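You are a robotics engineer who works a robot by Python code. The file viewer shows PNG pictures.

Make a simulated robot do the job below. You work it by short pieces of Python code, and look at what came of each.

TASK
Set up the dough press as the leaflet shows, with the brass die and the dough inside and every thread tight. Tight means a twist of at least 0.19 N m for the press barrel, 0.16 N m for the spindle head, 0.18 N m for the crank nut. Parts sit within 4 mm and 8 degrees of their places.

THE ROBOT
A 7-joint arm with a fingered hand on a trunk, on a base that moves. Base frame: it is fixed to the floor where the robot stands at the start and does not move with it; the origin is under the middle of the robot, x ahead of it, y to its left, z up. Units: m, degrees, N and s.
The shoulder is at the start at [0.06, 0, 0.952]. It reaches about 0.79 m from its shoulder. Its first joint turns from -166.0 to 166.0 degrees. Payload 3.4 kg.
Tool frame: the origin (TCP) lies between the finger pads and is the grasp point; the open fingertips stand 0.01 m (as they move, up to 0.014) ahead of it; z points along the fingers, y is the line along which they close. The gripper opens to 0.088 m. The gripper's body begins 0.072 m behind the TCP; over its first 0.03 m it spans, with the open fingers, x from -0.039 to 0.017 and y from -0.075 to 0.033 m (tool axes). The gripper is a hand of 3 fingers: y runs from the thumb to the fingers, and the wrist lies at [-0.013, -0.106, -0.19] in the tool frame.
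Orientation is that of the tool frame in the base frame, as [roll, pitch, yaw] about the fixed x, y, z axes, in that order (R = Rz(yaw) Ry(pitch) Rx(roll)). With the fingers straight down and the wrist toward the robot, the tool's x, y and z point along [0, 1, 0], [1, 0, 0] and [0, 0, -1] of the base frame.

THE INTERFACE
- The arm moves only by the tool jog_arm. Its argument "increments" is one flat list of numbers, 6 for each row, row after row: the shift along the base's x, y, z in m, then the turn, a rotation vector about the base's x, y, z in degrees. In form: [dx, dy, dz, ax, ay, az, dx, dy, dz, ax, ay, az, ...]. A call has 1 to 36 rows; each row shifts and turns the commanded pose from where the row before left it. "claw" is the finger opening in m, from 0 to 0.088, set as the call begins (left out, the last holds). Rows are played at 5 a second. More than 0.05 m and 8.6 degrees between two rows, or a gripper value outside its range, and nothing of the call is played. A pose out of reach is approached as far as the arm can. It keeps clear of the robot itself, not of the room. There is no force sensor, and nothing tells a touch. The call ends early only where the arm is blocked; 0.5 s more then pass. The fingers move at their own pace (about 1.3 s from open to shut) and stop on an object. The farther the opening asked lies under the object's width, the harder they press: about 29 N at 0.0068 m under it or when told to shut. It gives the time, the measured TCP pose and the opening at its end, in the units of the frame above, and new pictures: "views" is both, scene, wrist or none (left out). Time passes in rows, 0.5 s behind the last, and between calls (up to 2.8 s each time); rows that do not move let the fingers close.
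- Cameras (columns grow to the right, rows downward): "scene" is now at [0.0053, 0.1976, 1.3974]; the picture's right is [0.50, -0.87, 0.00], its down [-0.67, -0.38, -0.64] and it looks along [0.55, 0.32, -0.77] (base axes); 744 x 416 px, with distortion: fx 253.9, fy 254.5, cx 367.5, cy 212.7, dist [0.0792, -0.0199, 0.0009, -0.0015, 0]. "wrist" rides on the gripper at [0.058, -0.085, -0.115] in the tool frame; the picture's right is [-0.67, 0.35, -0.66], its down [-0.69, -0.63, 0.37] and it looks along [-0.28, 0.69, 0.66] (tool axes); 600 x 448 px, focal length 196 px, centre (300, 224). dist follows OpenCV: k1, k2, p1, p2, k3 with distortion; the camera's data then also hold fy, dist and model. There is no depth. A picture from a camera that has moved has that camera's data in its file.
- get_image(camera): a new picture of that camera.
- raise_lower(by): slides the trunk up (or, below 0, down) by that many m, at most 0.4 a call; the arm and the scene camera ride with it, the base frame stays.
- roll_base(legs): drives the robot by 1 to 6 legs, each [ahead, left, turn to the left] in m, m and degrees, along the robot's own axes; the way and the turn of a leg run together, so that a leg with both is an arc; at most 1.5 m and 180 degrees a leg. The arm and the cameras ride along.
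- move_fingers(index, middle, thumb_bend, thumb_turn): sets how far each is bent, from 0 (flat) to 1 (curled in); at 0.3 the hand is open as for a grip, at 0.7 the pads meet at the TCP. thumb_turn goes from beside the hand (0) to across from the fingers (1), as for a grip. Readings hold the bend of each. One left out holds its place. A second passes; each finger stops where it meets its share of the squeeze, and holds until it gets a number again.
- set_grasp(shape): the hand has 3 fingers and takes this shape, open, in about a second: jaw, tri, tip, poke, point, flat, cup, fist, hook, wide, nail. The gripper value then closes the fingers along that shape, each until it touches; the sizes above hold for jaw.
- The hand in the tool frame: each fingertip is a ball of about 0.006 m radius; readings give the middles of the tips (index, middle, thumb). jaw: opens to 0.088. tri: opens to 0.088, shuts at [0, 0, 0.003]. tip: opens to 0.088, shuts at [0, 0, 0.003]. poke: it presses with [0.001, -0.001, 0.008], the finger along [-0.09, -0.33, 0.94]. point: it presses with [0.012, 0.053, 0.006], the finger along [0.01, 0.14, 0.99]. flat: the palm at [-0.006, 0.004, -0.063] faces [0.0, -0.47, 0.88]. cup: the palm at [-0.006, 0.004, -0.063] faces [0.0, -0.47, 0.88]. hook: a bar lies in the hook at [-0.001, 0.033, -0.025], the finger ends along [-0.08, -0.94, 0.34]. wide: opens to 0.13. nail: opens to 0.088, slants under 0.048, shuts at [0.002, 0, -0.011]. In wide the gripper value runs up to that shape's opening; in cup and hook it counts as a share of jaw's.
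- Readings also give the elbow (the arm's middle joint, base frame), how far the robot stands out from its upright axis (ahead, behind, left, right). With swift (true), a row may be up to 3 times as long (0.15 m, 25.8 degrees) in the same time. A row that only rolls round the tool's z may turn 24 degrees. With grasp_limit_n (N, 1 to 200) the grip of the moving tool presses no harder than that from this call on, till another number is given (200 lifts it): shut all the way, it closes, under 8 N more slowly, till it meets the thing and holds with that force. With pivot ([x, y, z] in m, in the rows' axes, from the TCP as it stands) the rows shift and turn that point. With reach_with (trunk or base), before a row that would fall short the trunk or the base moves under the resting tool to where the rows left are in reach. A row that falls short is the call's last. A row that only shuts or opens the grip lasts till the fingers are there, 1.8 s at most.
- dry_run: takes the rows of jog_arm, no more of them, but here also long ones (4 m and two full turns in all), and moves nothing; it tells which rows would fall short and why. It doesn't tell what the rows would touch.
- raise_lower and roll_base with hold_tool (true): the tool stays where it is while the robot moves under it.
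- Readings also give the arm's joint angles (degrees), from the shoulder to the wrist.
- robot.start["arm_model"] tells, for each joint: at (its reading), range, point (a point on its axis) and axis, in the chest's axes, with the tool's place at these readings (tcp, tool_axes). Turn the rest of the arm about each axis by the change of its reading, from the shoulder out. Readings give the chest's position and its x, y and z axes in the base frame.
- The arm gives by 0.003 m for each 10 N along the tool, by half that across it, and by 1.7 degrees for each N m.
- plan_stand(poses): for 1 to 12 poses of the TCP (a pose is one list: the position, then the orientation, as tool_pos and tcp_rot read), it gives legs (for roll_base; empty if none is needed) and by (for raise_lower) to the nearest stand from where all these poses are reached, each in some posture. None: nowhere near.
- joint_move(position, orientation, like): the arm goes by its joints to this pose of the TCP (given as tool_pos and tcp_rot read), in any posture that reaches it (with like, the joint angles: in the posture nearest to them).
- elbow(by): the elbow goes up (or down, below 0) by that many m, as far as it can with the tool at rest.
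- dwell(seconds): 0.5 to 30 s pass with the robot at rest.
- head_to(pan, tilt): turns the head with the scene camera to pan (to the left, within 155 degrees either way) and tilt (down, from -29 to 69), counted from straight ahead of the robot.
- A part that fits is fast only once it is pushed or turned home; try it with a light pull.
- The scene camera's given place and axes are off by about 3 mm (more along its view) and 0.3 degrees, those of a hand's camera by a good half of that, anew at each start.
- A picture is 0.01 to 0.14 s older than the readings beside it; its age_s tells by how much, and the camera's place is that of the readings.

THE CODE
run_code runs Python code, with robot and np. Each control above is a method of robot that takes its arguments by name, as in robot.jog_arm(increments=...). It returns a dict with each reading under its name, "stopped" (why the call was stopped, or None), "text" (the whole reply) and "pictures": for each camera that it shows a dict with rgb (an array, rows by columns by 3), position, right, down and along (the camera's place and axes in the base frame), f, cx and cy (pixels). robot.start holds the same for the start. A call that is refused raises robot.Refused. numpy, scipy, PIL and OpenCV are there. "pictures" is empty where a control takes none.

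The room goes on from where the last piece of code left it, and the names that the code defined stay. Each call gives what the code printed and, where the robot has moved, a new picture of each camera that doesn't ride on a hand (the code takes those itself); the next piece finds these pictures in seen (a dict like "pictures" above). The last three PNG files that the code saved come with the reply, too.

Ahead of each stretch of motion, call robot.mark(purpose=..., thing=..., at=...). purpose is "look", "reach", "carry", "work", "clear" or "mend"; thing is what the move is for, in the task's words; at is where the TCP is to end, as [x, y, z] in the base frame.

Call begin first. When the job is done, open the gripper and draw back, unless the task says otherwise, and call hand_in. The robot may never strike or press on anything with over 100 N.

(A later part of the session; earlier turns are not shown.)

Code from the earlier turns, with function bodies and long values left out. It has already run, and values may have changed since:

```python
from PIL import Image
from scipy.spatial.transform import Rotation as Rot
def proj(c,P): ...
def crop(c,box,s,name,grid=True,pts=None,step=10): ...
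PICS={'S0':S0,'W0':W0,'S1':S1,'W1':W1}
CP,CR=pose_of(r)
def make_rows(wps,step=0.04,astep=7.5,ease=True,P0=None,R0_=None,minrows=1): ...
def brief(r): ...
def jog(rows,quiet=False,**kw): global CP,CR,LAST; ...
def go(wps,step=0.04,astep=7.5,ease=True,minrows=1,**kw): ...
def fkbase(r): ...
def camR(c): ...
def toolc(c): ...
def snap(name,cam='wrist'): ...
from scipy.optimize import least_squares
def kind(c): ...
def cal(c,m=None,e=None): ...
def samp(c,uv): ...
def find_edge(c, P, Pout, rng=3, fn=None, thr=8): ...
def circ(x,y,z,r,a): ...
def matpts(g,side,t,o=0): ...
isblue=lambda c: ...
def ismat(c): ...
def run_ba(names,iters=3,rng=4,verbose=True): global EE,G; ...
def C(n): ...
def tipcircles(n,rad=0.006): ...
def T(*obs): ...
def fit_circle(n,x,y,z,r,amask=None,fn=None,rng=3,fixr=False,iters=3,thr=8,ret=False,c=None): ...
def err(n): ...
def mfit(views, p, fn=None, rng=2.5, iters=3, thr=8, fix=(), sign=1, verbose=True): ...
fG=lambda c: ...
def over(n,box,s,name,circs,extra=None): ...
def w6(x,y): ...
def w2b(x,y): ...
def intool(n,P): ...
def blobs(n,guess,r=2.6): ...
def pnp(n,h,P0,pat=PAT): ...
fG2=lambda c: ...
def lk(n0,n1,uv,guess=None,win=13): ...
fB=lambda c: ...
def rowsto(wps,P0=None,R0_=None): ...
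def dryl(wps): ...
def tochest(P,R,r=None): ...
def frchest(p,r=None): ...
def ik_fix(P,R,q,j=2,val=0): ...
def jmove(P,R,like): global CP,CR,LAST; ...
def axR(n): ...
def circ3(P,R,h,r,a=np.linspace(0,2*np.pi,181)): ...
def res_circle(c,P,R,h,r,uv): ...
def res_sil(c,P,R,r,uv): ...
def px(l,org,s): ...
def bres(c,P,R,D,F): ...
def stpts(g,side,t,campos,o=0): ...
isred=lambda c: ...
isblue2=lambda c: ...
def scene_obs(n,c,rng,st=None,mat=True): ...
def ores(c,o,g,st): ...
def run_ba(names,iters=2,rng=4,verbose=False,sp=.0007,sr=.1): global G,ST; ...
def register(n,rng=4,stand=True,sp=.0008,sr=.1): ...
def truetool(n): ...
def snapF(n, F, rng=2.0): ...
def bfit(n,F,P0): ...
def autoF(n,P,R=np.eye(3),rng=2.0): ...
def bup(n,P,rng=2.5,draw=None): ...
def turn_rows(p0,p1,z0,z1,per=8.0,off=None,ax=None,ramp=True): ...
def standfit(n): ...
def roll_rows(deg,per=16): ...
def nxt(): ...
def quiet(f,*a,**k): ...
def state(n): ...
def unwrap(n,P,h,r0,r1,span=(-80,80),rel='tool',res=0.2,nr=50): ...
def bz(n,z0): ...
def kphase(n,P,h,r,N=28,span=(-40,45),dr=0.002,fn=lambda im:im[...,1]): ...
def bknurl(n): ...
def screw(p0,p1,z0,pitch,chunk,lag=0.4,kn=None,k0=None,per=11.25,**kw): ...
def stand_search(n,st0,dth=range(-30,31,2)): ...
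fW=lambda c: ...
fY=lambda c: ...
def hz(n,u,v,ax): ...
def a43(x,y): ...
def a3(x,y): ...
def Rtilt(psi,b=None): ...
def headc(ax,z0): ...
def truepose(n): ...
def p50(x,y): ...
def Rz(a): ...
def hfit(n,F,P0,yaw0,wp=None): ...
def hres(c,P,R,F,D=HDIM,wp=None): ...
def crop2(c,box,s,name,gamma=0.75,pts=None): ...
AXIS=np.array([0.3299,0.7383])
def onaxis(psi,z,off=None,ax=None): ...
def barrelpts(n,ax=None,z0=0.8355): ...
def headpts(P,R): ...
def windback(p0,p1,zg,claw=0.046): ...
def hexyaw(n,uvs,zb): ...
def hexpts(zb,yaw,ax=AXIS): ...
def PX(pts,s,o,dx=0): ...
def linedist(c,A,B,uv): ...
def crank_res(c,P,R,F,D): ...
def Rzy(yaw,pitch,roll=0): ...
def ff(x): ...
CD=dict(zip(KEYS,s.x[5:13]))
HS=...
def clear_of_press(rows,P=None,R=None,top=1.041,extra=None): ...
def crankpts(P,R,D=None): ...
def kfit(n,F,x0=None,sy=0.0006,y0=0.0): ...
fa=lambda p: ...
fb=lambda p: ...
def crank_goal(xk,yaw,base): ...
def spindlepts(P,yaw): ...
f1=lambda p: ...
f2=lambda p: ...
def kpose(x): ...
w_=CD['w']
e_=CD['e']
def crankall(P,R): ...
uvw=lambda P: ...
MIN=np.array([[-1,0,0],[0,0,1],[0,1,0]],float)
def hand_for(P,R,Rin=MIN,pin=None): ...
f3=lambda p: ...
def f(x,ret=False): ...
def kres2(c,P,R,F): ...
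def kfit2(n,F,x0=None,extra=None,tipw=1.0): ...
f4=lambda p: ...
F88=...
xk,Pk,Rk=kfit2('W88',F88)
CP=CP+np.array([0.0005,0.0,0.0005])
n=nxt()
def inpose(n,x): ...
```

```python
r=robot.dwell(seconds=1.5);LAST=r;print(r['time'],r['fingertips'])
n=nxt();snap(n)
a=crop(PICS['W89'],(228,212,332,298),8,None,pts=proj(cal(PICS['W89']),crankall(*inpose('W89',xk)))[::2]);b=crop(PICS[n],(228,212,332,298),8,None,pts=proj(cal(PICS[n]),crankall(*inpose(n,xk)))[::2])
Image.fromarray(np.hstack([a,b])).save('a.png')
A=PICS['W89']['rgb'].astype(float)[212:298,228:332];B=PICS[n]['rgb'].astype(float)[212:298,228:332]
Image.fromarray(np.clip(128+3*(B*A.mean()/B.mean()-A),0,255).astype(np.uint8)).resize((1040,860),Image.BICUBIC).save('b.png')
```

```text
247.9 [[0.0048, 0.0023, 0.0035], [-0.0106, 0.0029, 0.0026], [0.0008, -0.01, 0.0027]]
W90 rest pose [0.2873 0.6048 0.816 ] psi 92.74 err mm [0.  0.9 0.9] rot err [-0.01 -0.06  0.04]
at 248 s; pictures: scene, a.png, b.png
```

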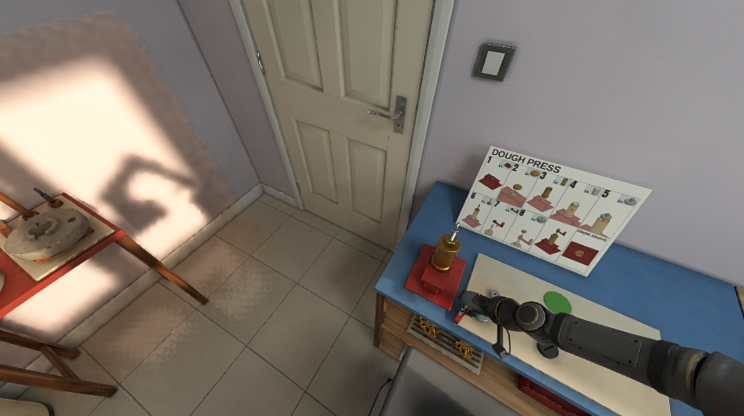

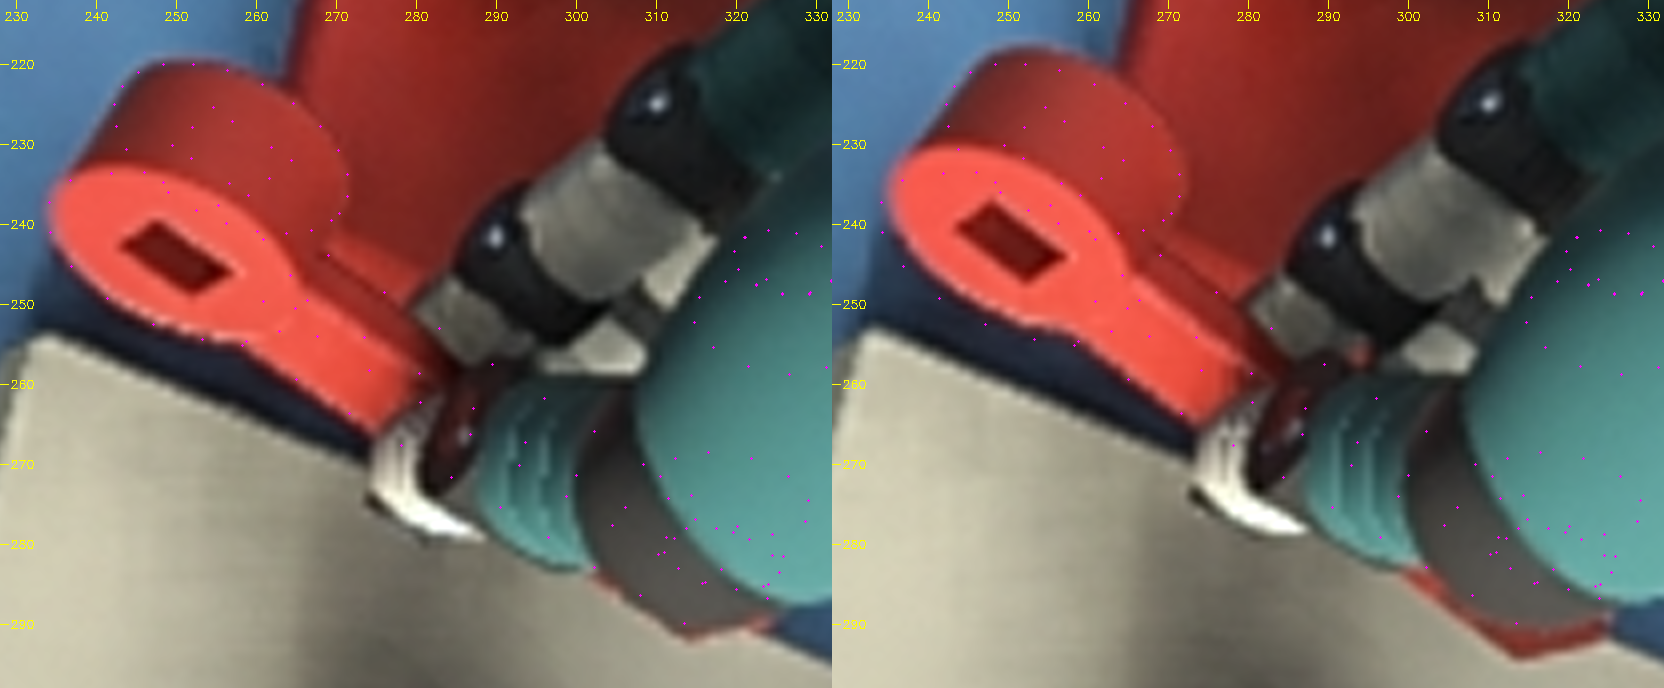

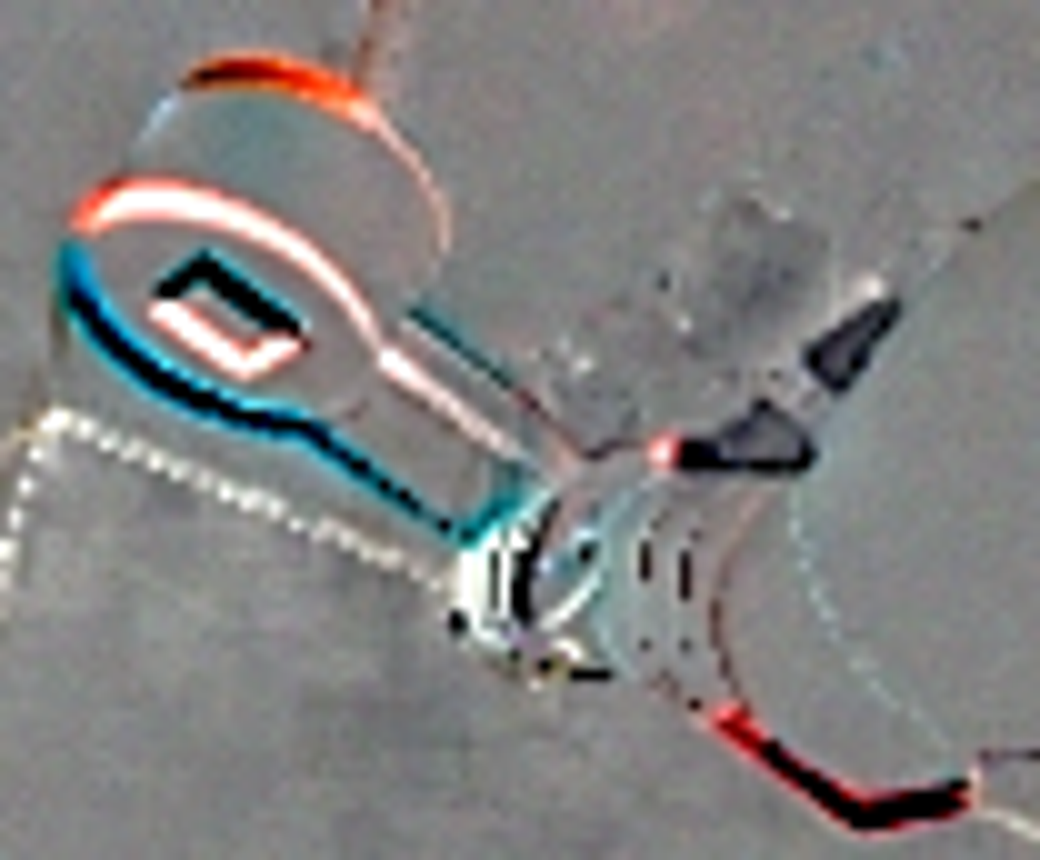

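```python
crop(PICS['W90'],(228,212,332,298),14,'a.png');crop(PICS['W89'],(228,212,332,298),14,'b.png');
```

```text
at 248 s; pictures: a.png, b.png
```

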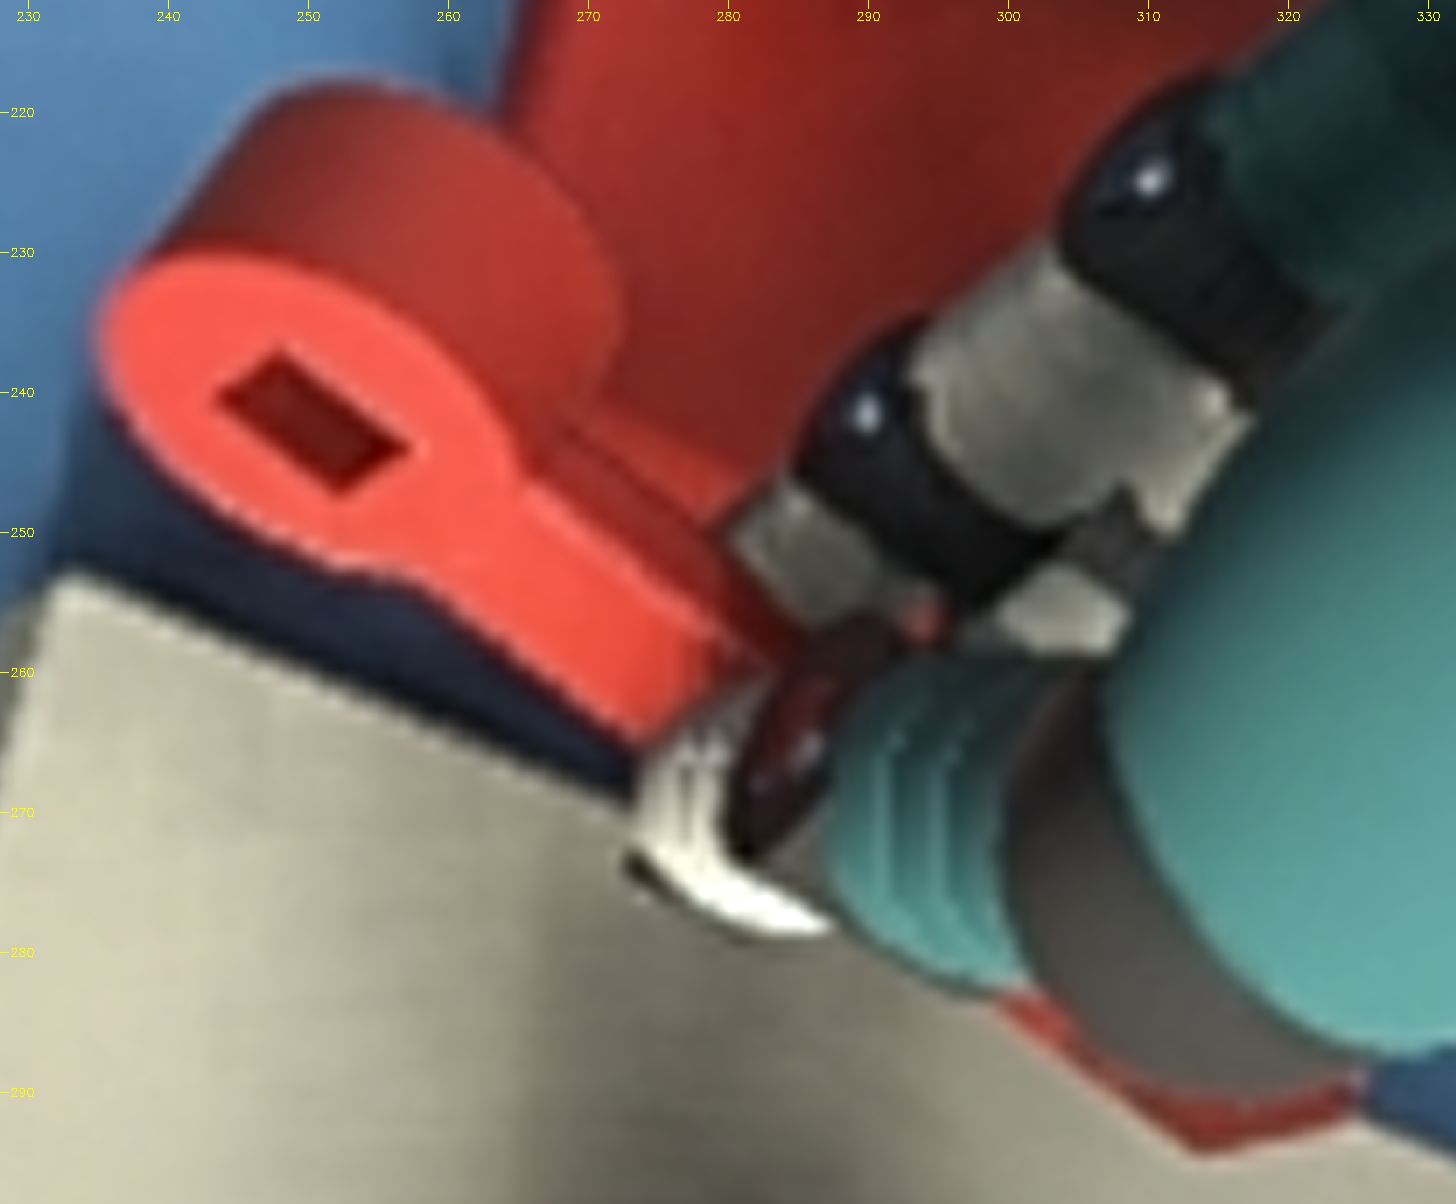

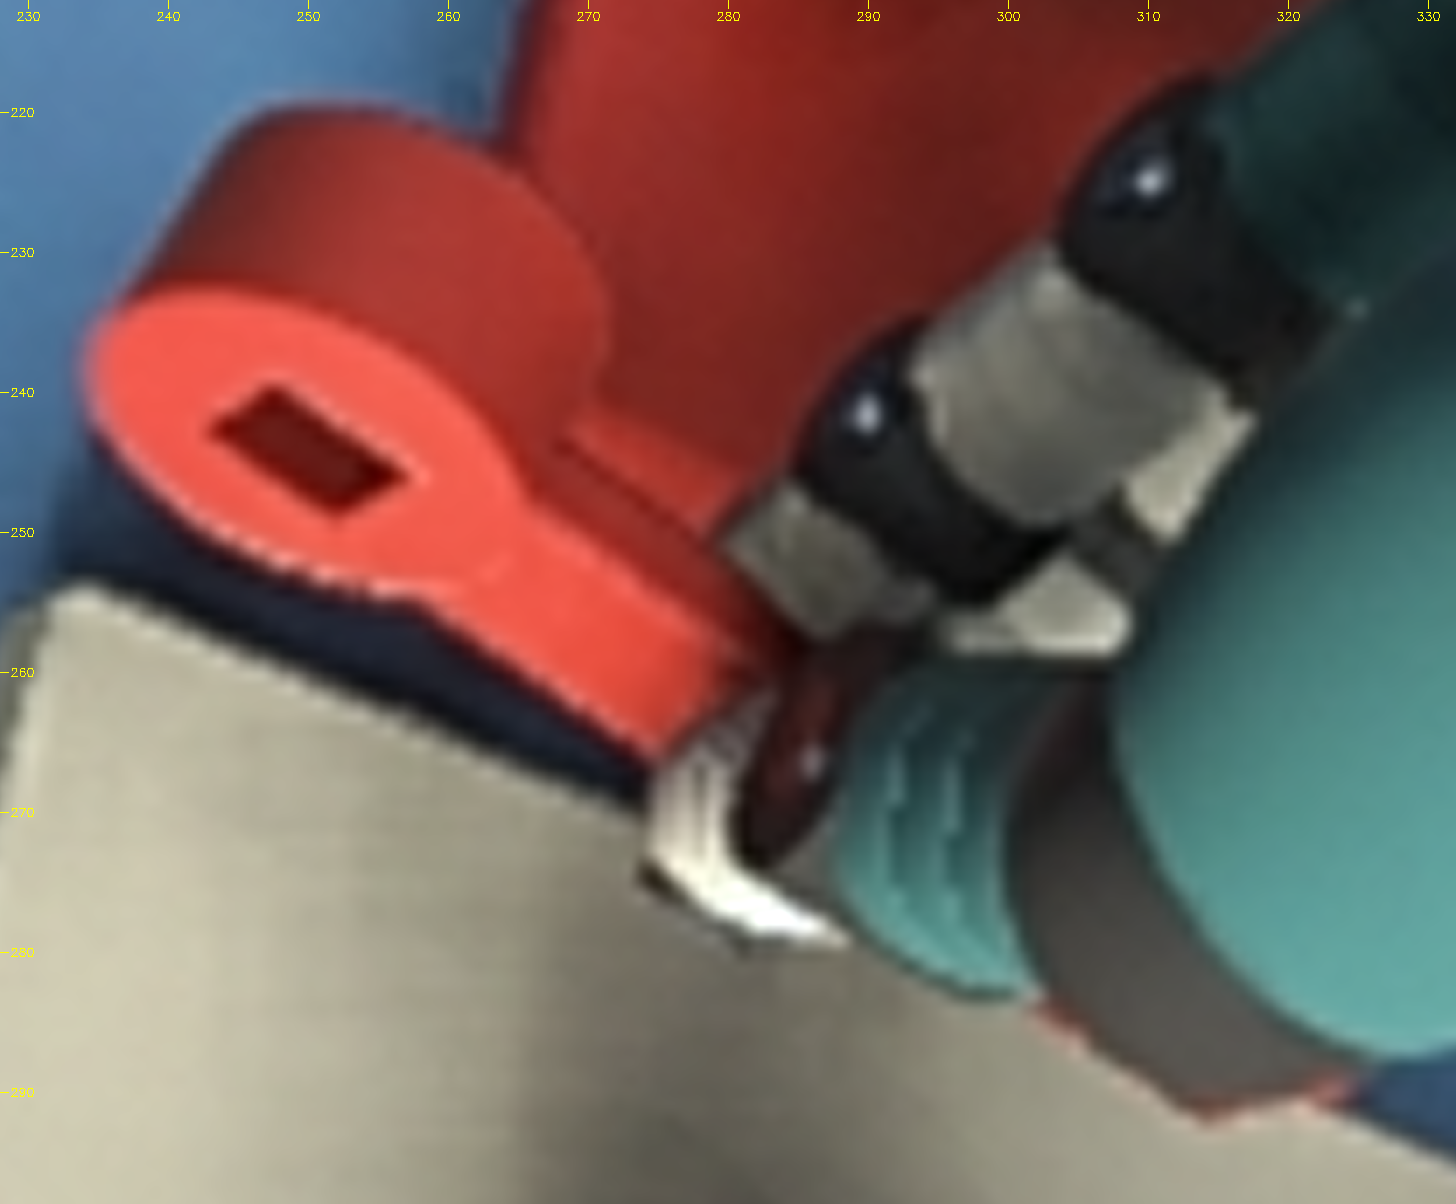

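```python
F89=dict(bot=f4([(200,287),(120,312),(85,365),(100,435),(165,505),(255,567),(345,595),(300,303),(400,352),(490,440)]),top=f4([(330,102),(410,112),(500,160),(570,225),(606,300)]),
 hole=f4([(275,382),(412,474),(340,519),(206,430)]),e0=f4([(555,515),(735,645)]),e1=f4([(590,450),(715,540)]),e2=f4([(445,615),(650,760)]),pts=[(np.array([e_,w_,0]),f4([(1205,1125)])[0],0.5)])
F90=dict(bot=f4([(210,253),(130,277),(96,335),(112,405),(175,478),(260,540),(345,570),(310,270),(410,325),(495,420)]),top=f4([(345,77),(425,88),(505,130),(575,200),(618,290)]),
 hole=f4([(280,347),(414,447),(341,498),(212,398)]),e0=f4([(545,490),(725,635)]),e1=f4([(590,435),(715,533)]),e2=f4([(445,595),(635,740),(1010,1022),(1150,1125)]),pts=[(np.array([e_,w_,0]),f4([(1200,1160)])[0],0.5),(np.array([e_,-w_,0]),f4([(1360,1115)])[0],0.8)])
x89,_,_=kfit2('W89',F89,xk);x90,Pk,Rk=kfit2('W90',F90,xk)
crop(PICS['W90'],(228,212,332,298),14,'a.png',pts=proj(cal(PICS['W90']),crankall(Pk,Rk)));
```

```text
W89 hub base in tool [ 31.6 -11.1   4.2] rotvec [ 3.41 -2.74 -7.3 ] sd [0.17 0.52 0.78 0.79 0.69 0.5 ] rms 0.91 
 tips in crank frame mm [[28.0, -0.9, 8.5], [42.4, -0.3, 9.8], [31.2, 0.7, -3.0]]
W90 hub base in tool [32.4 -9.9  3.9] rotvec [ 2.69 -3.18 -3.78] sd [0.19 0.61 0.91 0.72 0.69 0.46] rms 0.89 
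 tips in crank frame mm [[28.3, 0.6, 10.3], [43.7, 0.6, 9.9], [31.5, 0.6, -2.2]]
at 248 s; pictures: a.png
```

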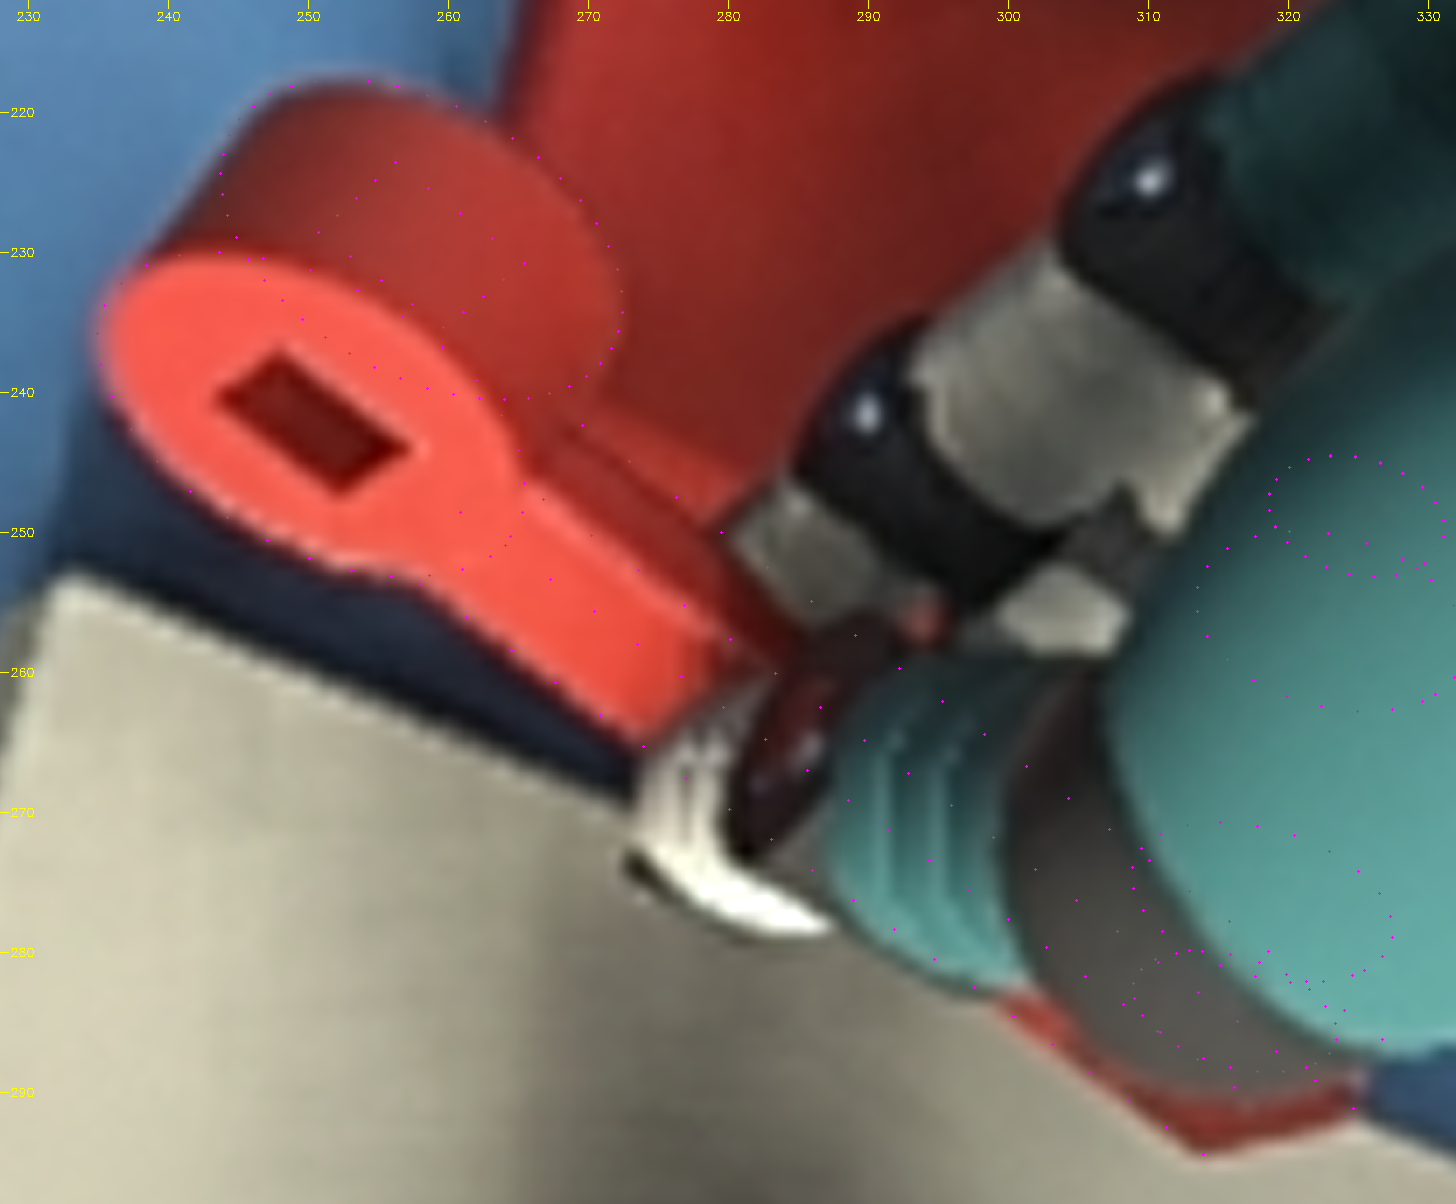

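```python
def goal2(x,yaw,base):
    Rin=Rot.from_rotvec(np.radians(x[3:])).as_matrix()@MIN;R=Rz(yaw)@Rin.T;return np.array(base)-R@x[:3],R
xg=x90.copy();xg[3:]=[2.0,-3.0,-2.5]
Ph,Rh=goal2(xg,16,np.r_[AXIS,1.040+0.015]);print(Ph,Rh)
def slerp(Ra,Rb,f): return Rot.from_rotvec(f*Rot.from_matrix(Rb@Ra.T).as_rotvec()).as_matrix()@Ra
wps=[(np.array([0.335,0.600,0.87]),slerp(CR,Rh,0.10)),(np.array([0.385,0.625,0.97]),slerp(CR,Rh,0.50)),(np.array([0.385,0.675,1.058]),slerp(CR,Rh,0.93)),(Ph-0.03*Rh[:,2]+[0,0,0.004],Rh),(Ph,Rh)]
rows=make_rows(wps,step=0.02,astep=5.5)
ex=np.array([[0.032,-0.004,0.003,0.014],[-0.034,0.015,0.003,0.01],[-0.034,0.032,0.003,0.01]])
print(len(rows),clear_of_press(rows,extra=ex))
P=CP.copy();R=CR.copy();lo=[]
for w in rows:
    P=P+w[:3];R=Rot.from_rotvec(np.radians(w[3:])).as_matrix()@R;X=P+HS[:,:3]@R.T;lo.append(round(float((X[:,2]-HS[:,3]).min()),3))
print(lo)
print(robot.dry_run(increments=[float(x) for x in rows.ravel()])['text'][:400])
```

```text
[0.3623 0.745  1.0633] [[-0.9444  0.0521 -0.3246]
 [-0.326  -0.0202  0.9452]
 [ 0.0427  0.9984  0.036 ]]
23 [(59, 4), (58, 4), (59, 4), (62, 4), (63, 3), (62, 3), (63, 3), (63, 0), (63, 0), (66, 0), (73, 0), (76, 14), (74, 14), (74, 14), (72, 0), (68, 14), (62, 14), (56, 14), (48, 14), (32, 14), (19, 14), (9, 14), (8, 14)]
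[0.81, 0.824, 0.837, 0.85, 0.863, 0.874, 0.886, 0.899, 0.911, 0.923, 0.936, 0.946, 0.955, 0.946, 0.938, 0.93, 0.922, 0.915, 0.909, 0.903, 0.898, 0.896, 0.895]
every row is in reach
fingertips at the last pose, as now bent (base frame): [[0.357, 0.746, 1.066], [0.371, 0.751, 1.065], [0.36, 0.748, 1.054]]
at 248 s; pictures: scene
```

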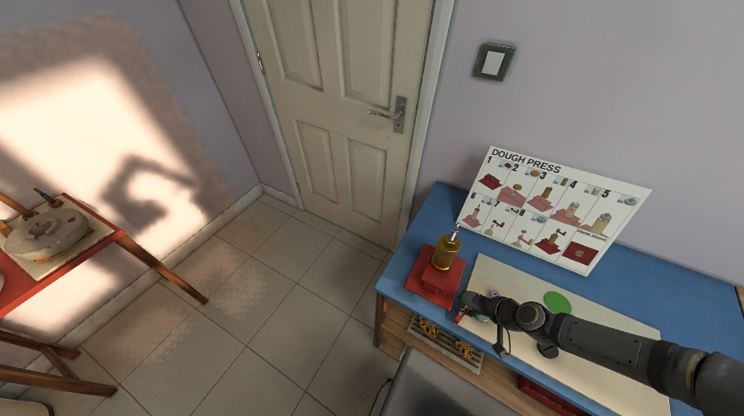

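```python
robot.mark(purpose="carry",thing="crank",at=[float(Ph[0]),float(Ph[1]),1.023])
jog(rows)
n=nxt();snap(n)
try: register(n)
except Exception as e: print('reg',e);EE[n]=np.zeros(6)
Image.fromarray(PICS[n]['rgb']).resize((1200,896),Image.BICUBIC).save('w2.png')
crop(PICS[n],(185,205,335,315),10,'a.png',pts=np.vstack([proj(cal(PICS[n]),crankall(*inpose(n,x90)))[::2],proj(cal(PICS[n]),spindlepts(np.r_[AXIS,0.9367],16))]));
```

```text
t 253.1 pos [0.3609 0.7459 1.0646] psi -20.5 rot [88.0, -2.4, -160.7] w 0.0001 stop None 
   err mm [-1.4  0.9  1.3] rot err [-0.05 -0.07  0.26] q [52.5, 104.7, 77.0, 91.2, 39.4, 64.5, -130.4] 
   tips [[0.0048, 0.0023, 0.0035], [-0.0092, 0.0019, 0.0032], [0.0008, -0.01, 0.0027]] bend [0.7, 0.71, 0.68, 1.0]
W91 rest pose [0.3614 0.7472 1.0651] psi -18.07 err mm [-0.9  2.2  1.7] rot err [-0.19 -0.02 -0.03]
reg W91 [0. 0. 0.] [0. 0. 0.] []
at 253 s; pictures: scene, w2.png, a.png
```

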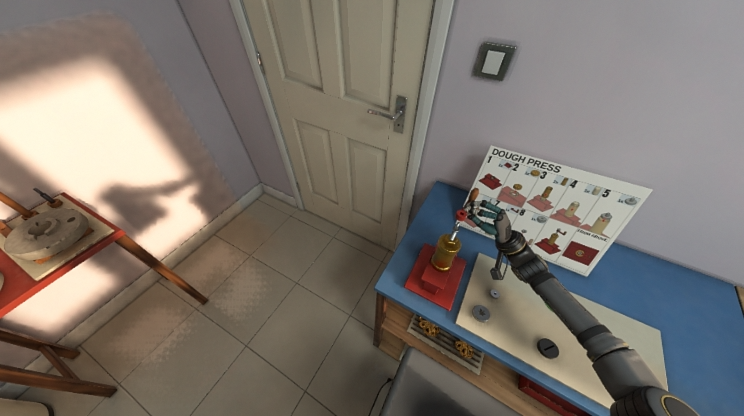

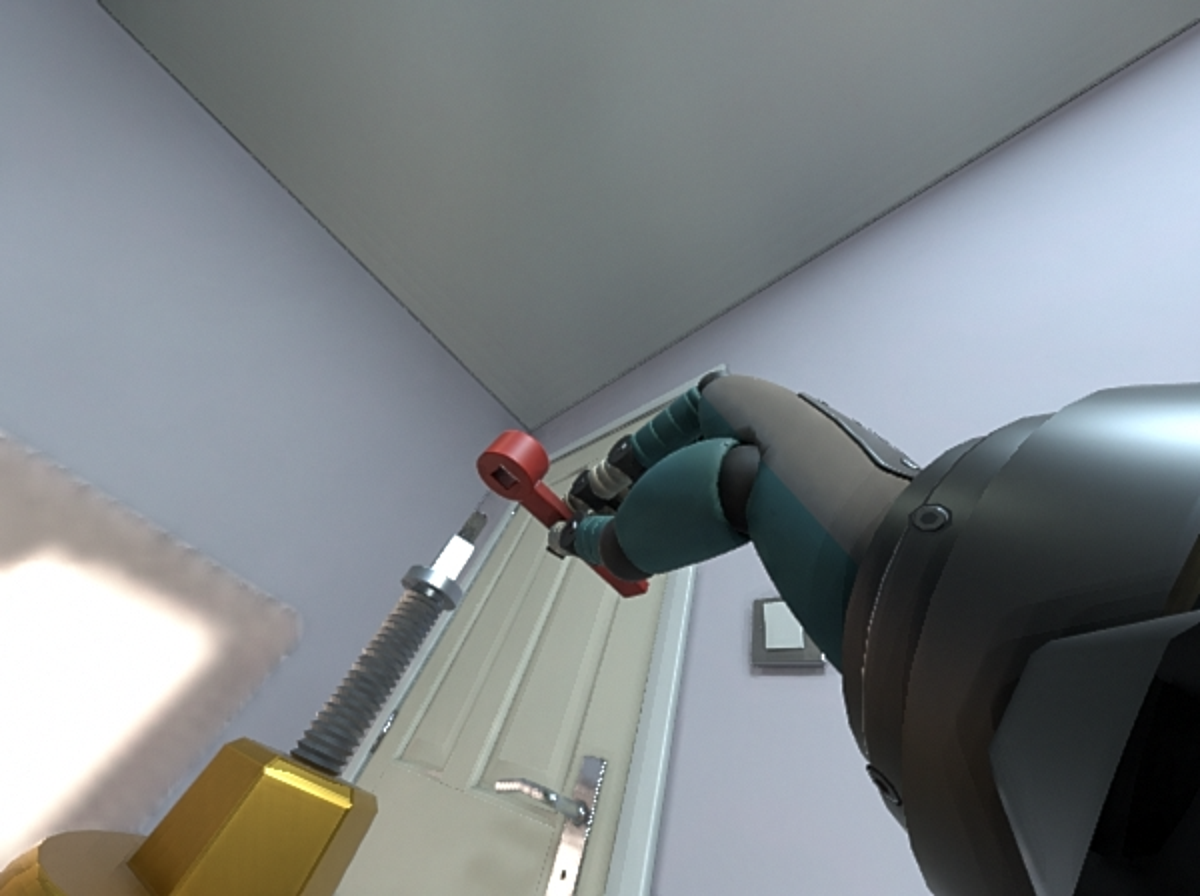

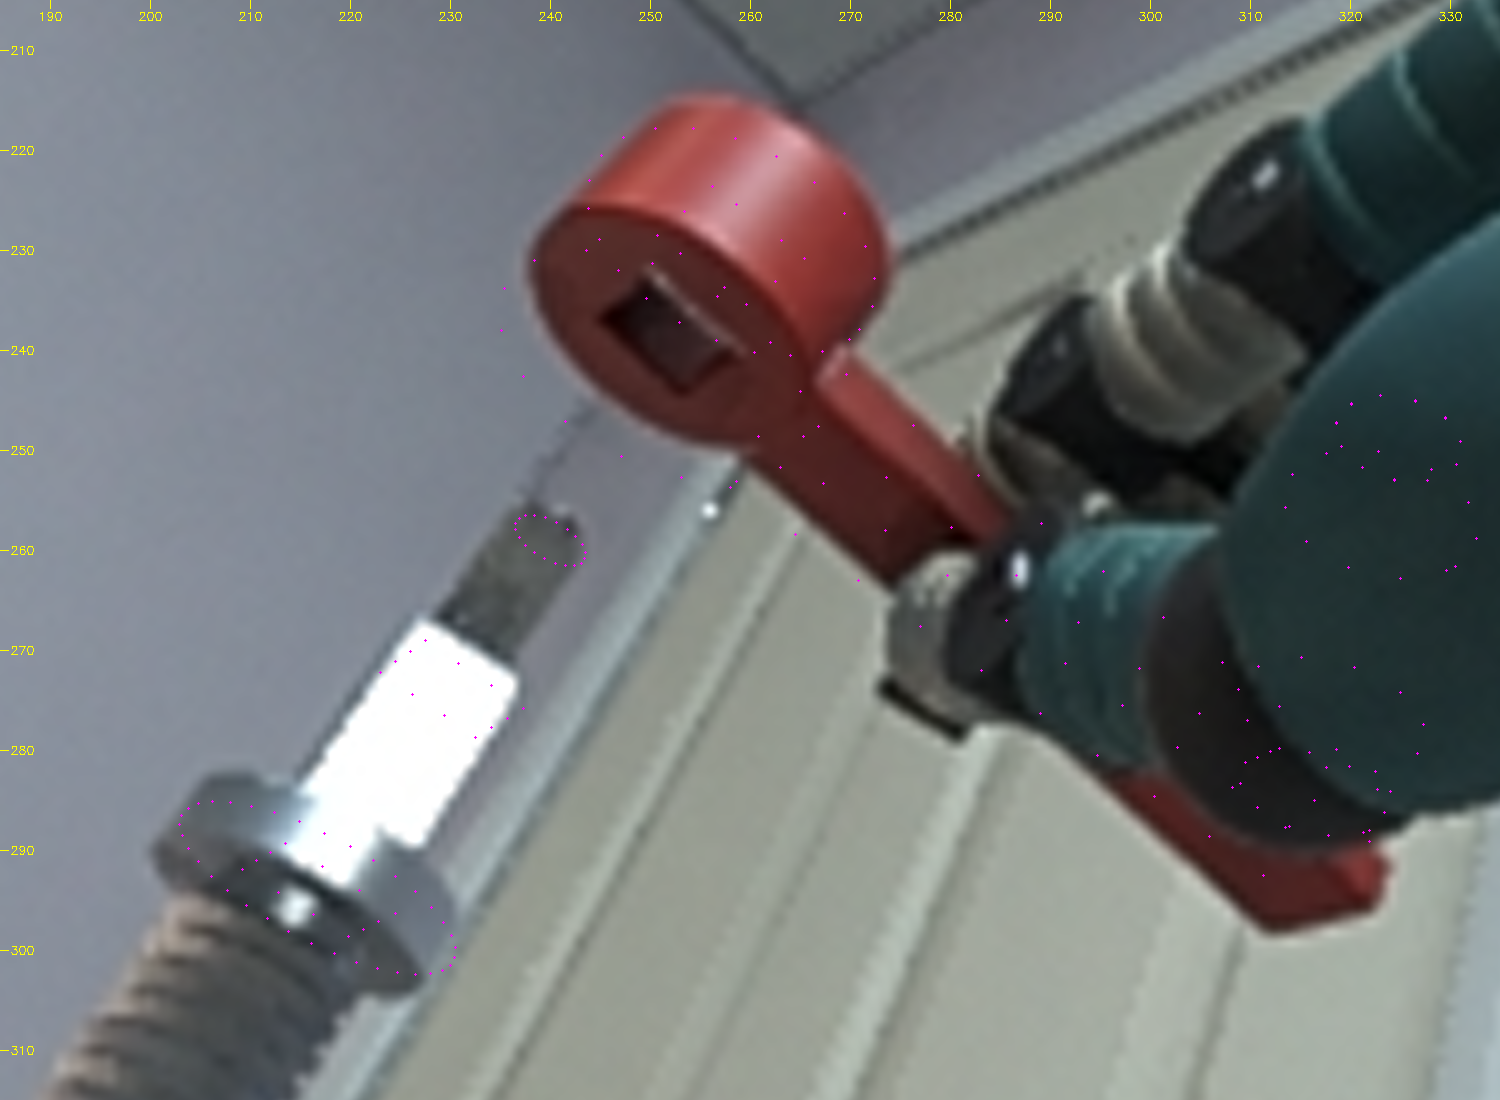

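```python
n=nxt();snap(n);EE[n]=np.zeros(6)
crop(PICS[n],(232,208,330,302),14,'a.png');crop(PICS[n],(195,248,250,312),20,'b.png')
snap('S_e','scene');register('S_e');crop(PICS['S_e'],(440,185,490,245),20,'s.png');print(n)
```

```text
W92 rest pose [0.3614 0.7472 1.0651] psi -18.07 err mm [-0.9  2.2  1.7] rot err [-0.19 -0.02 -0.03]
reg S_e [0.41 0.25 0.61] [-0.01 -0.01 -0.03] [(0, 39, 0.03, 0.08), (5, 15, -0.07, 0.24), (1, 14, -0.02, 0.09), (6, 35, -0.01, 0.14), (7, 35, -0.16, 0.16), (3, 26, -0.04, 0.15), (8, 35, -0.09, 0.16)]
W92
at 253 s; pictures: a.png, b.png, s.png
```

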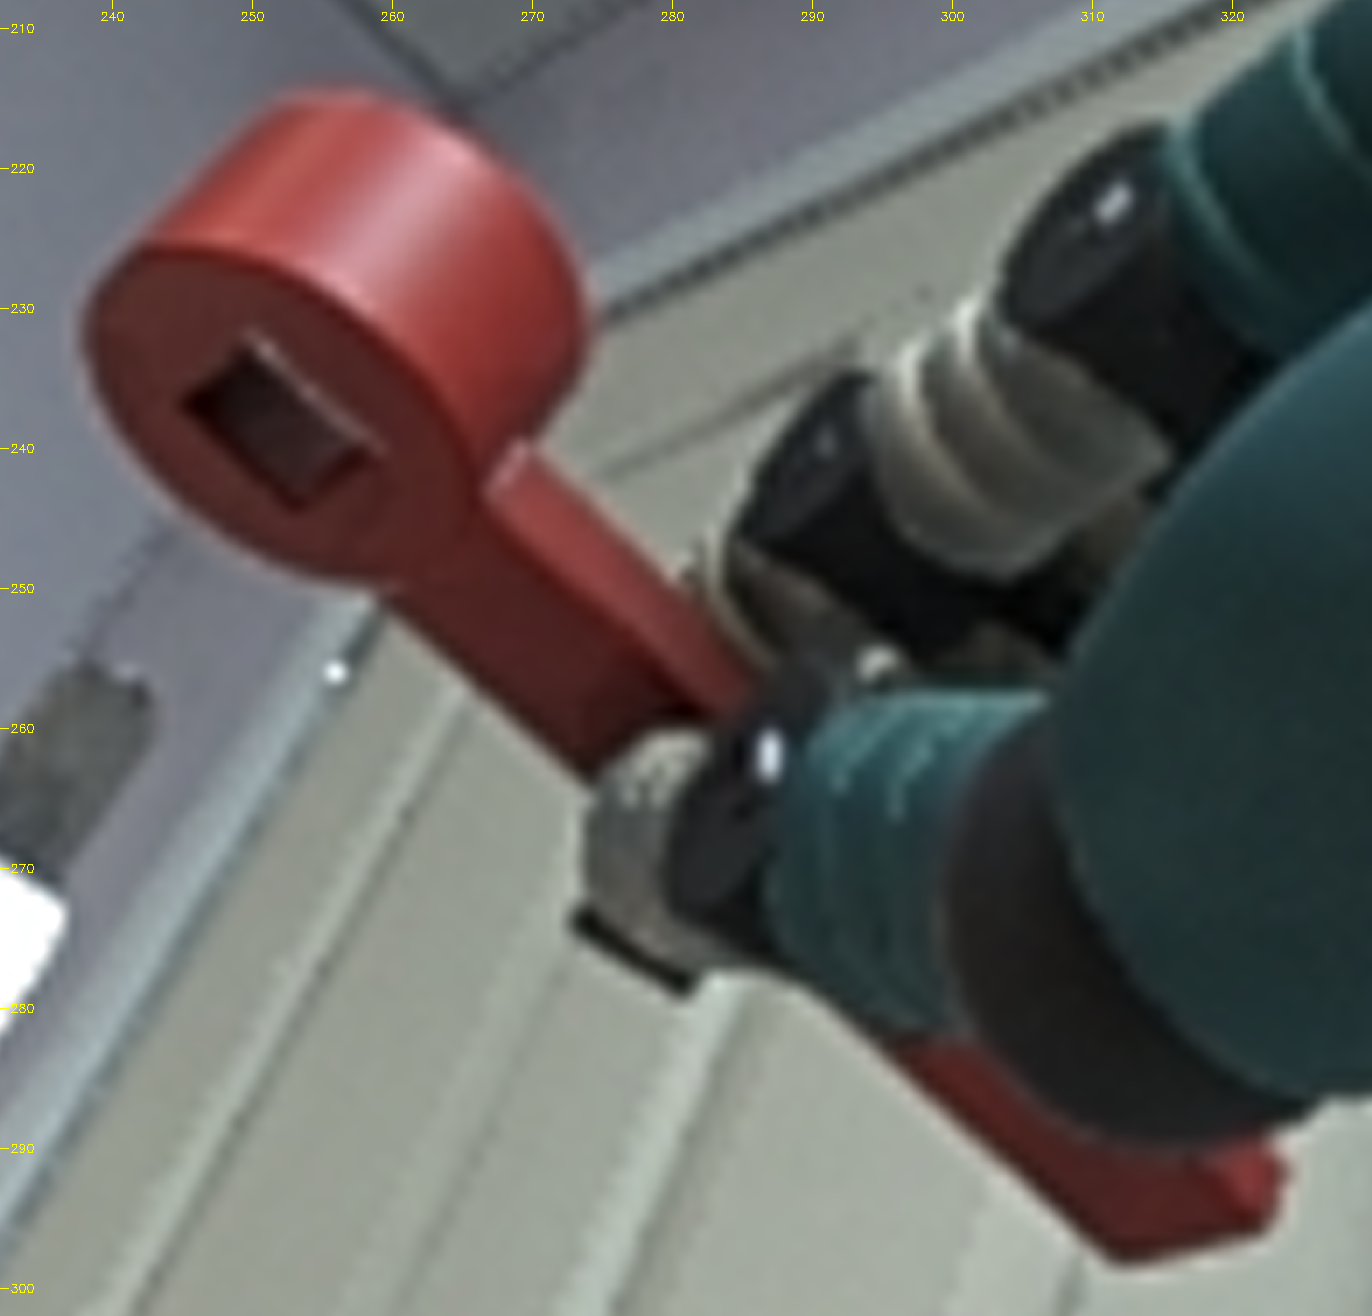

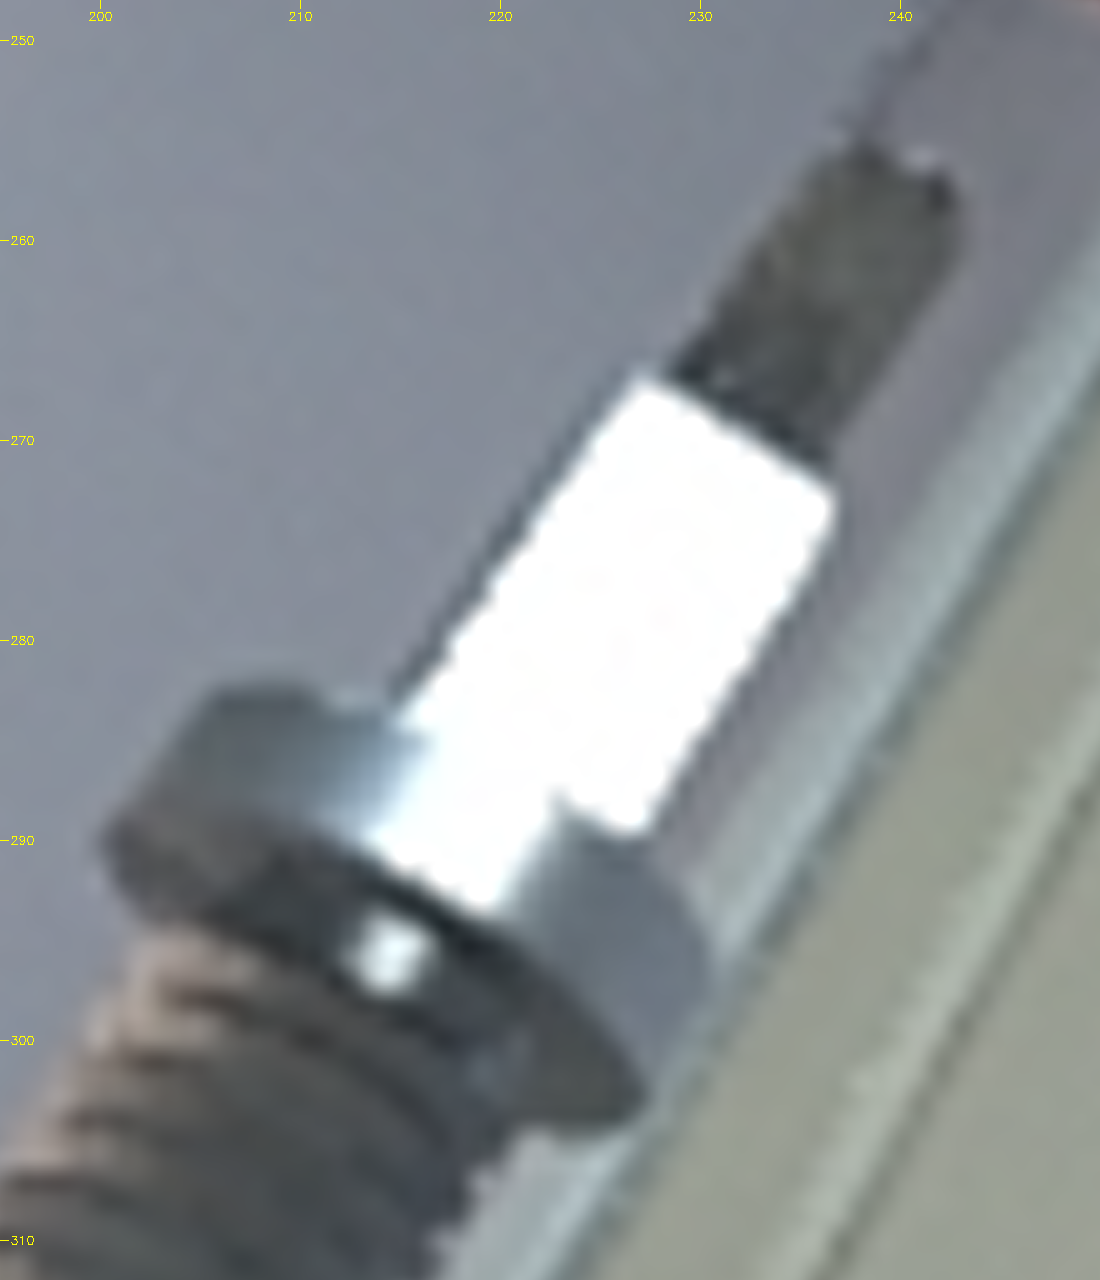

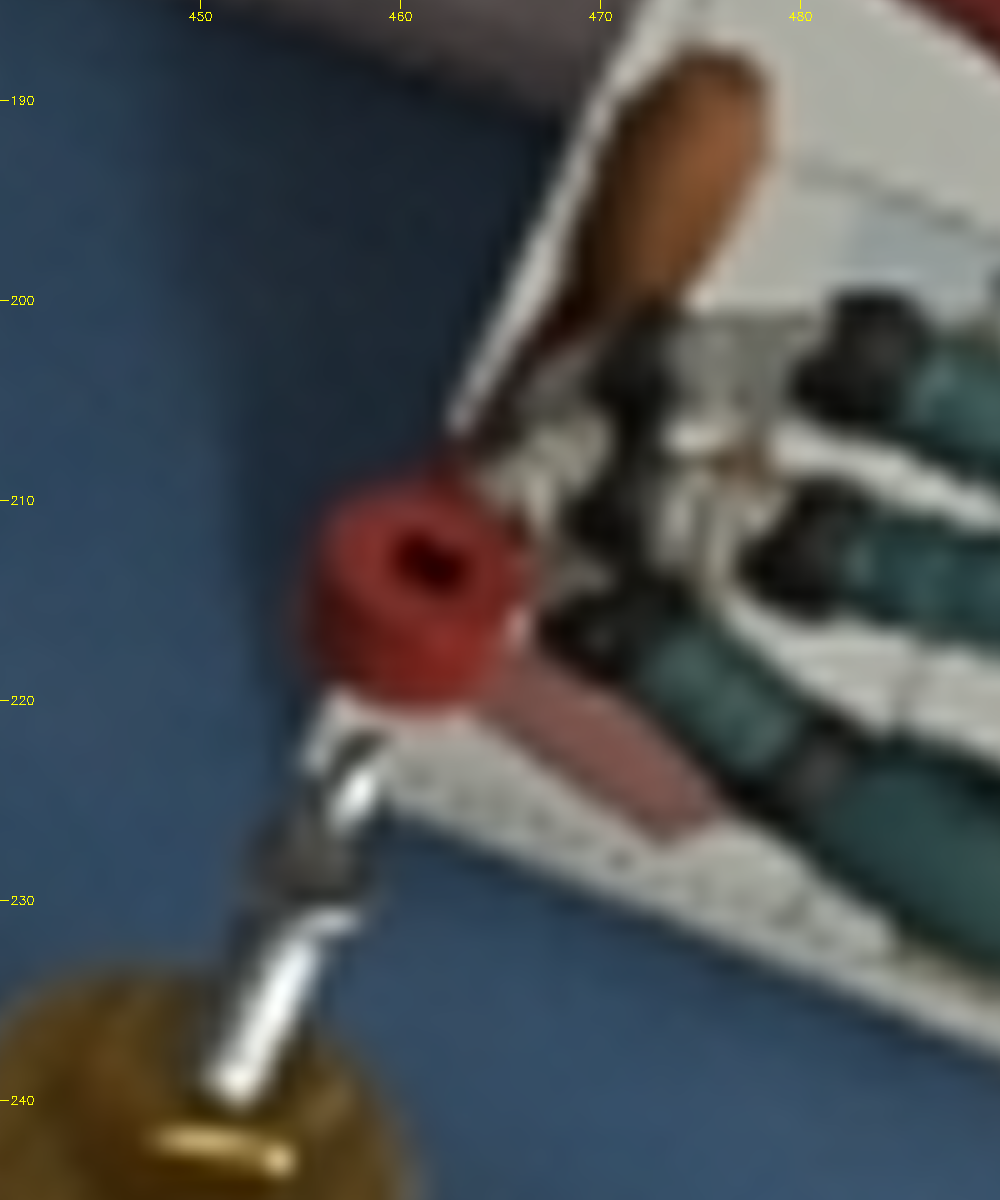

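```python
crop(PICS['W92'],(50,350,200,448),10,'a.png',pts=proj(cal(PICS['W92']),np.vstack([hexpts(0.9367,-14),hexpts(0.9367-0.0193,-14)])));
crop(PICS['S_e'],(432,205,472,258),22,'s.png',pts=proj(C('S_e'),spindlepts(np.r_[AXIS,0.9367],16))[::2]);
```

```text
at 253 s; pictures: a.png, s.png
```

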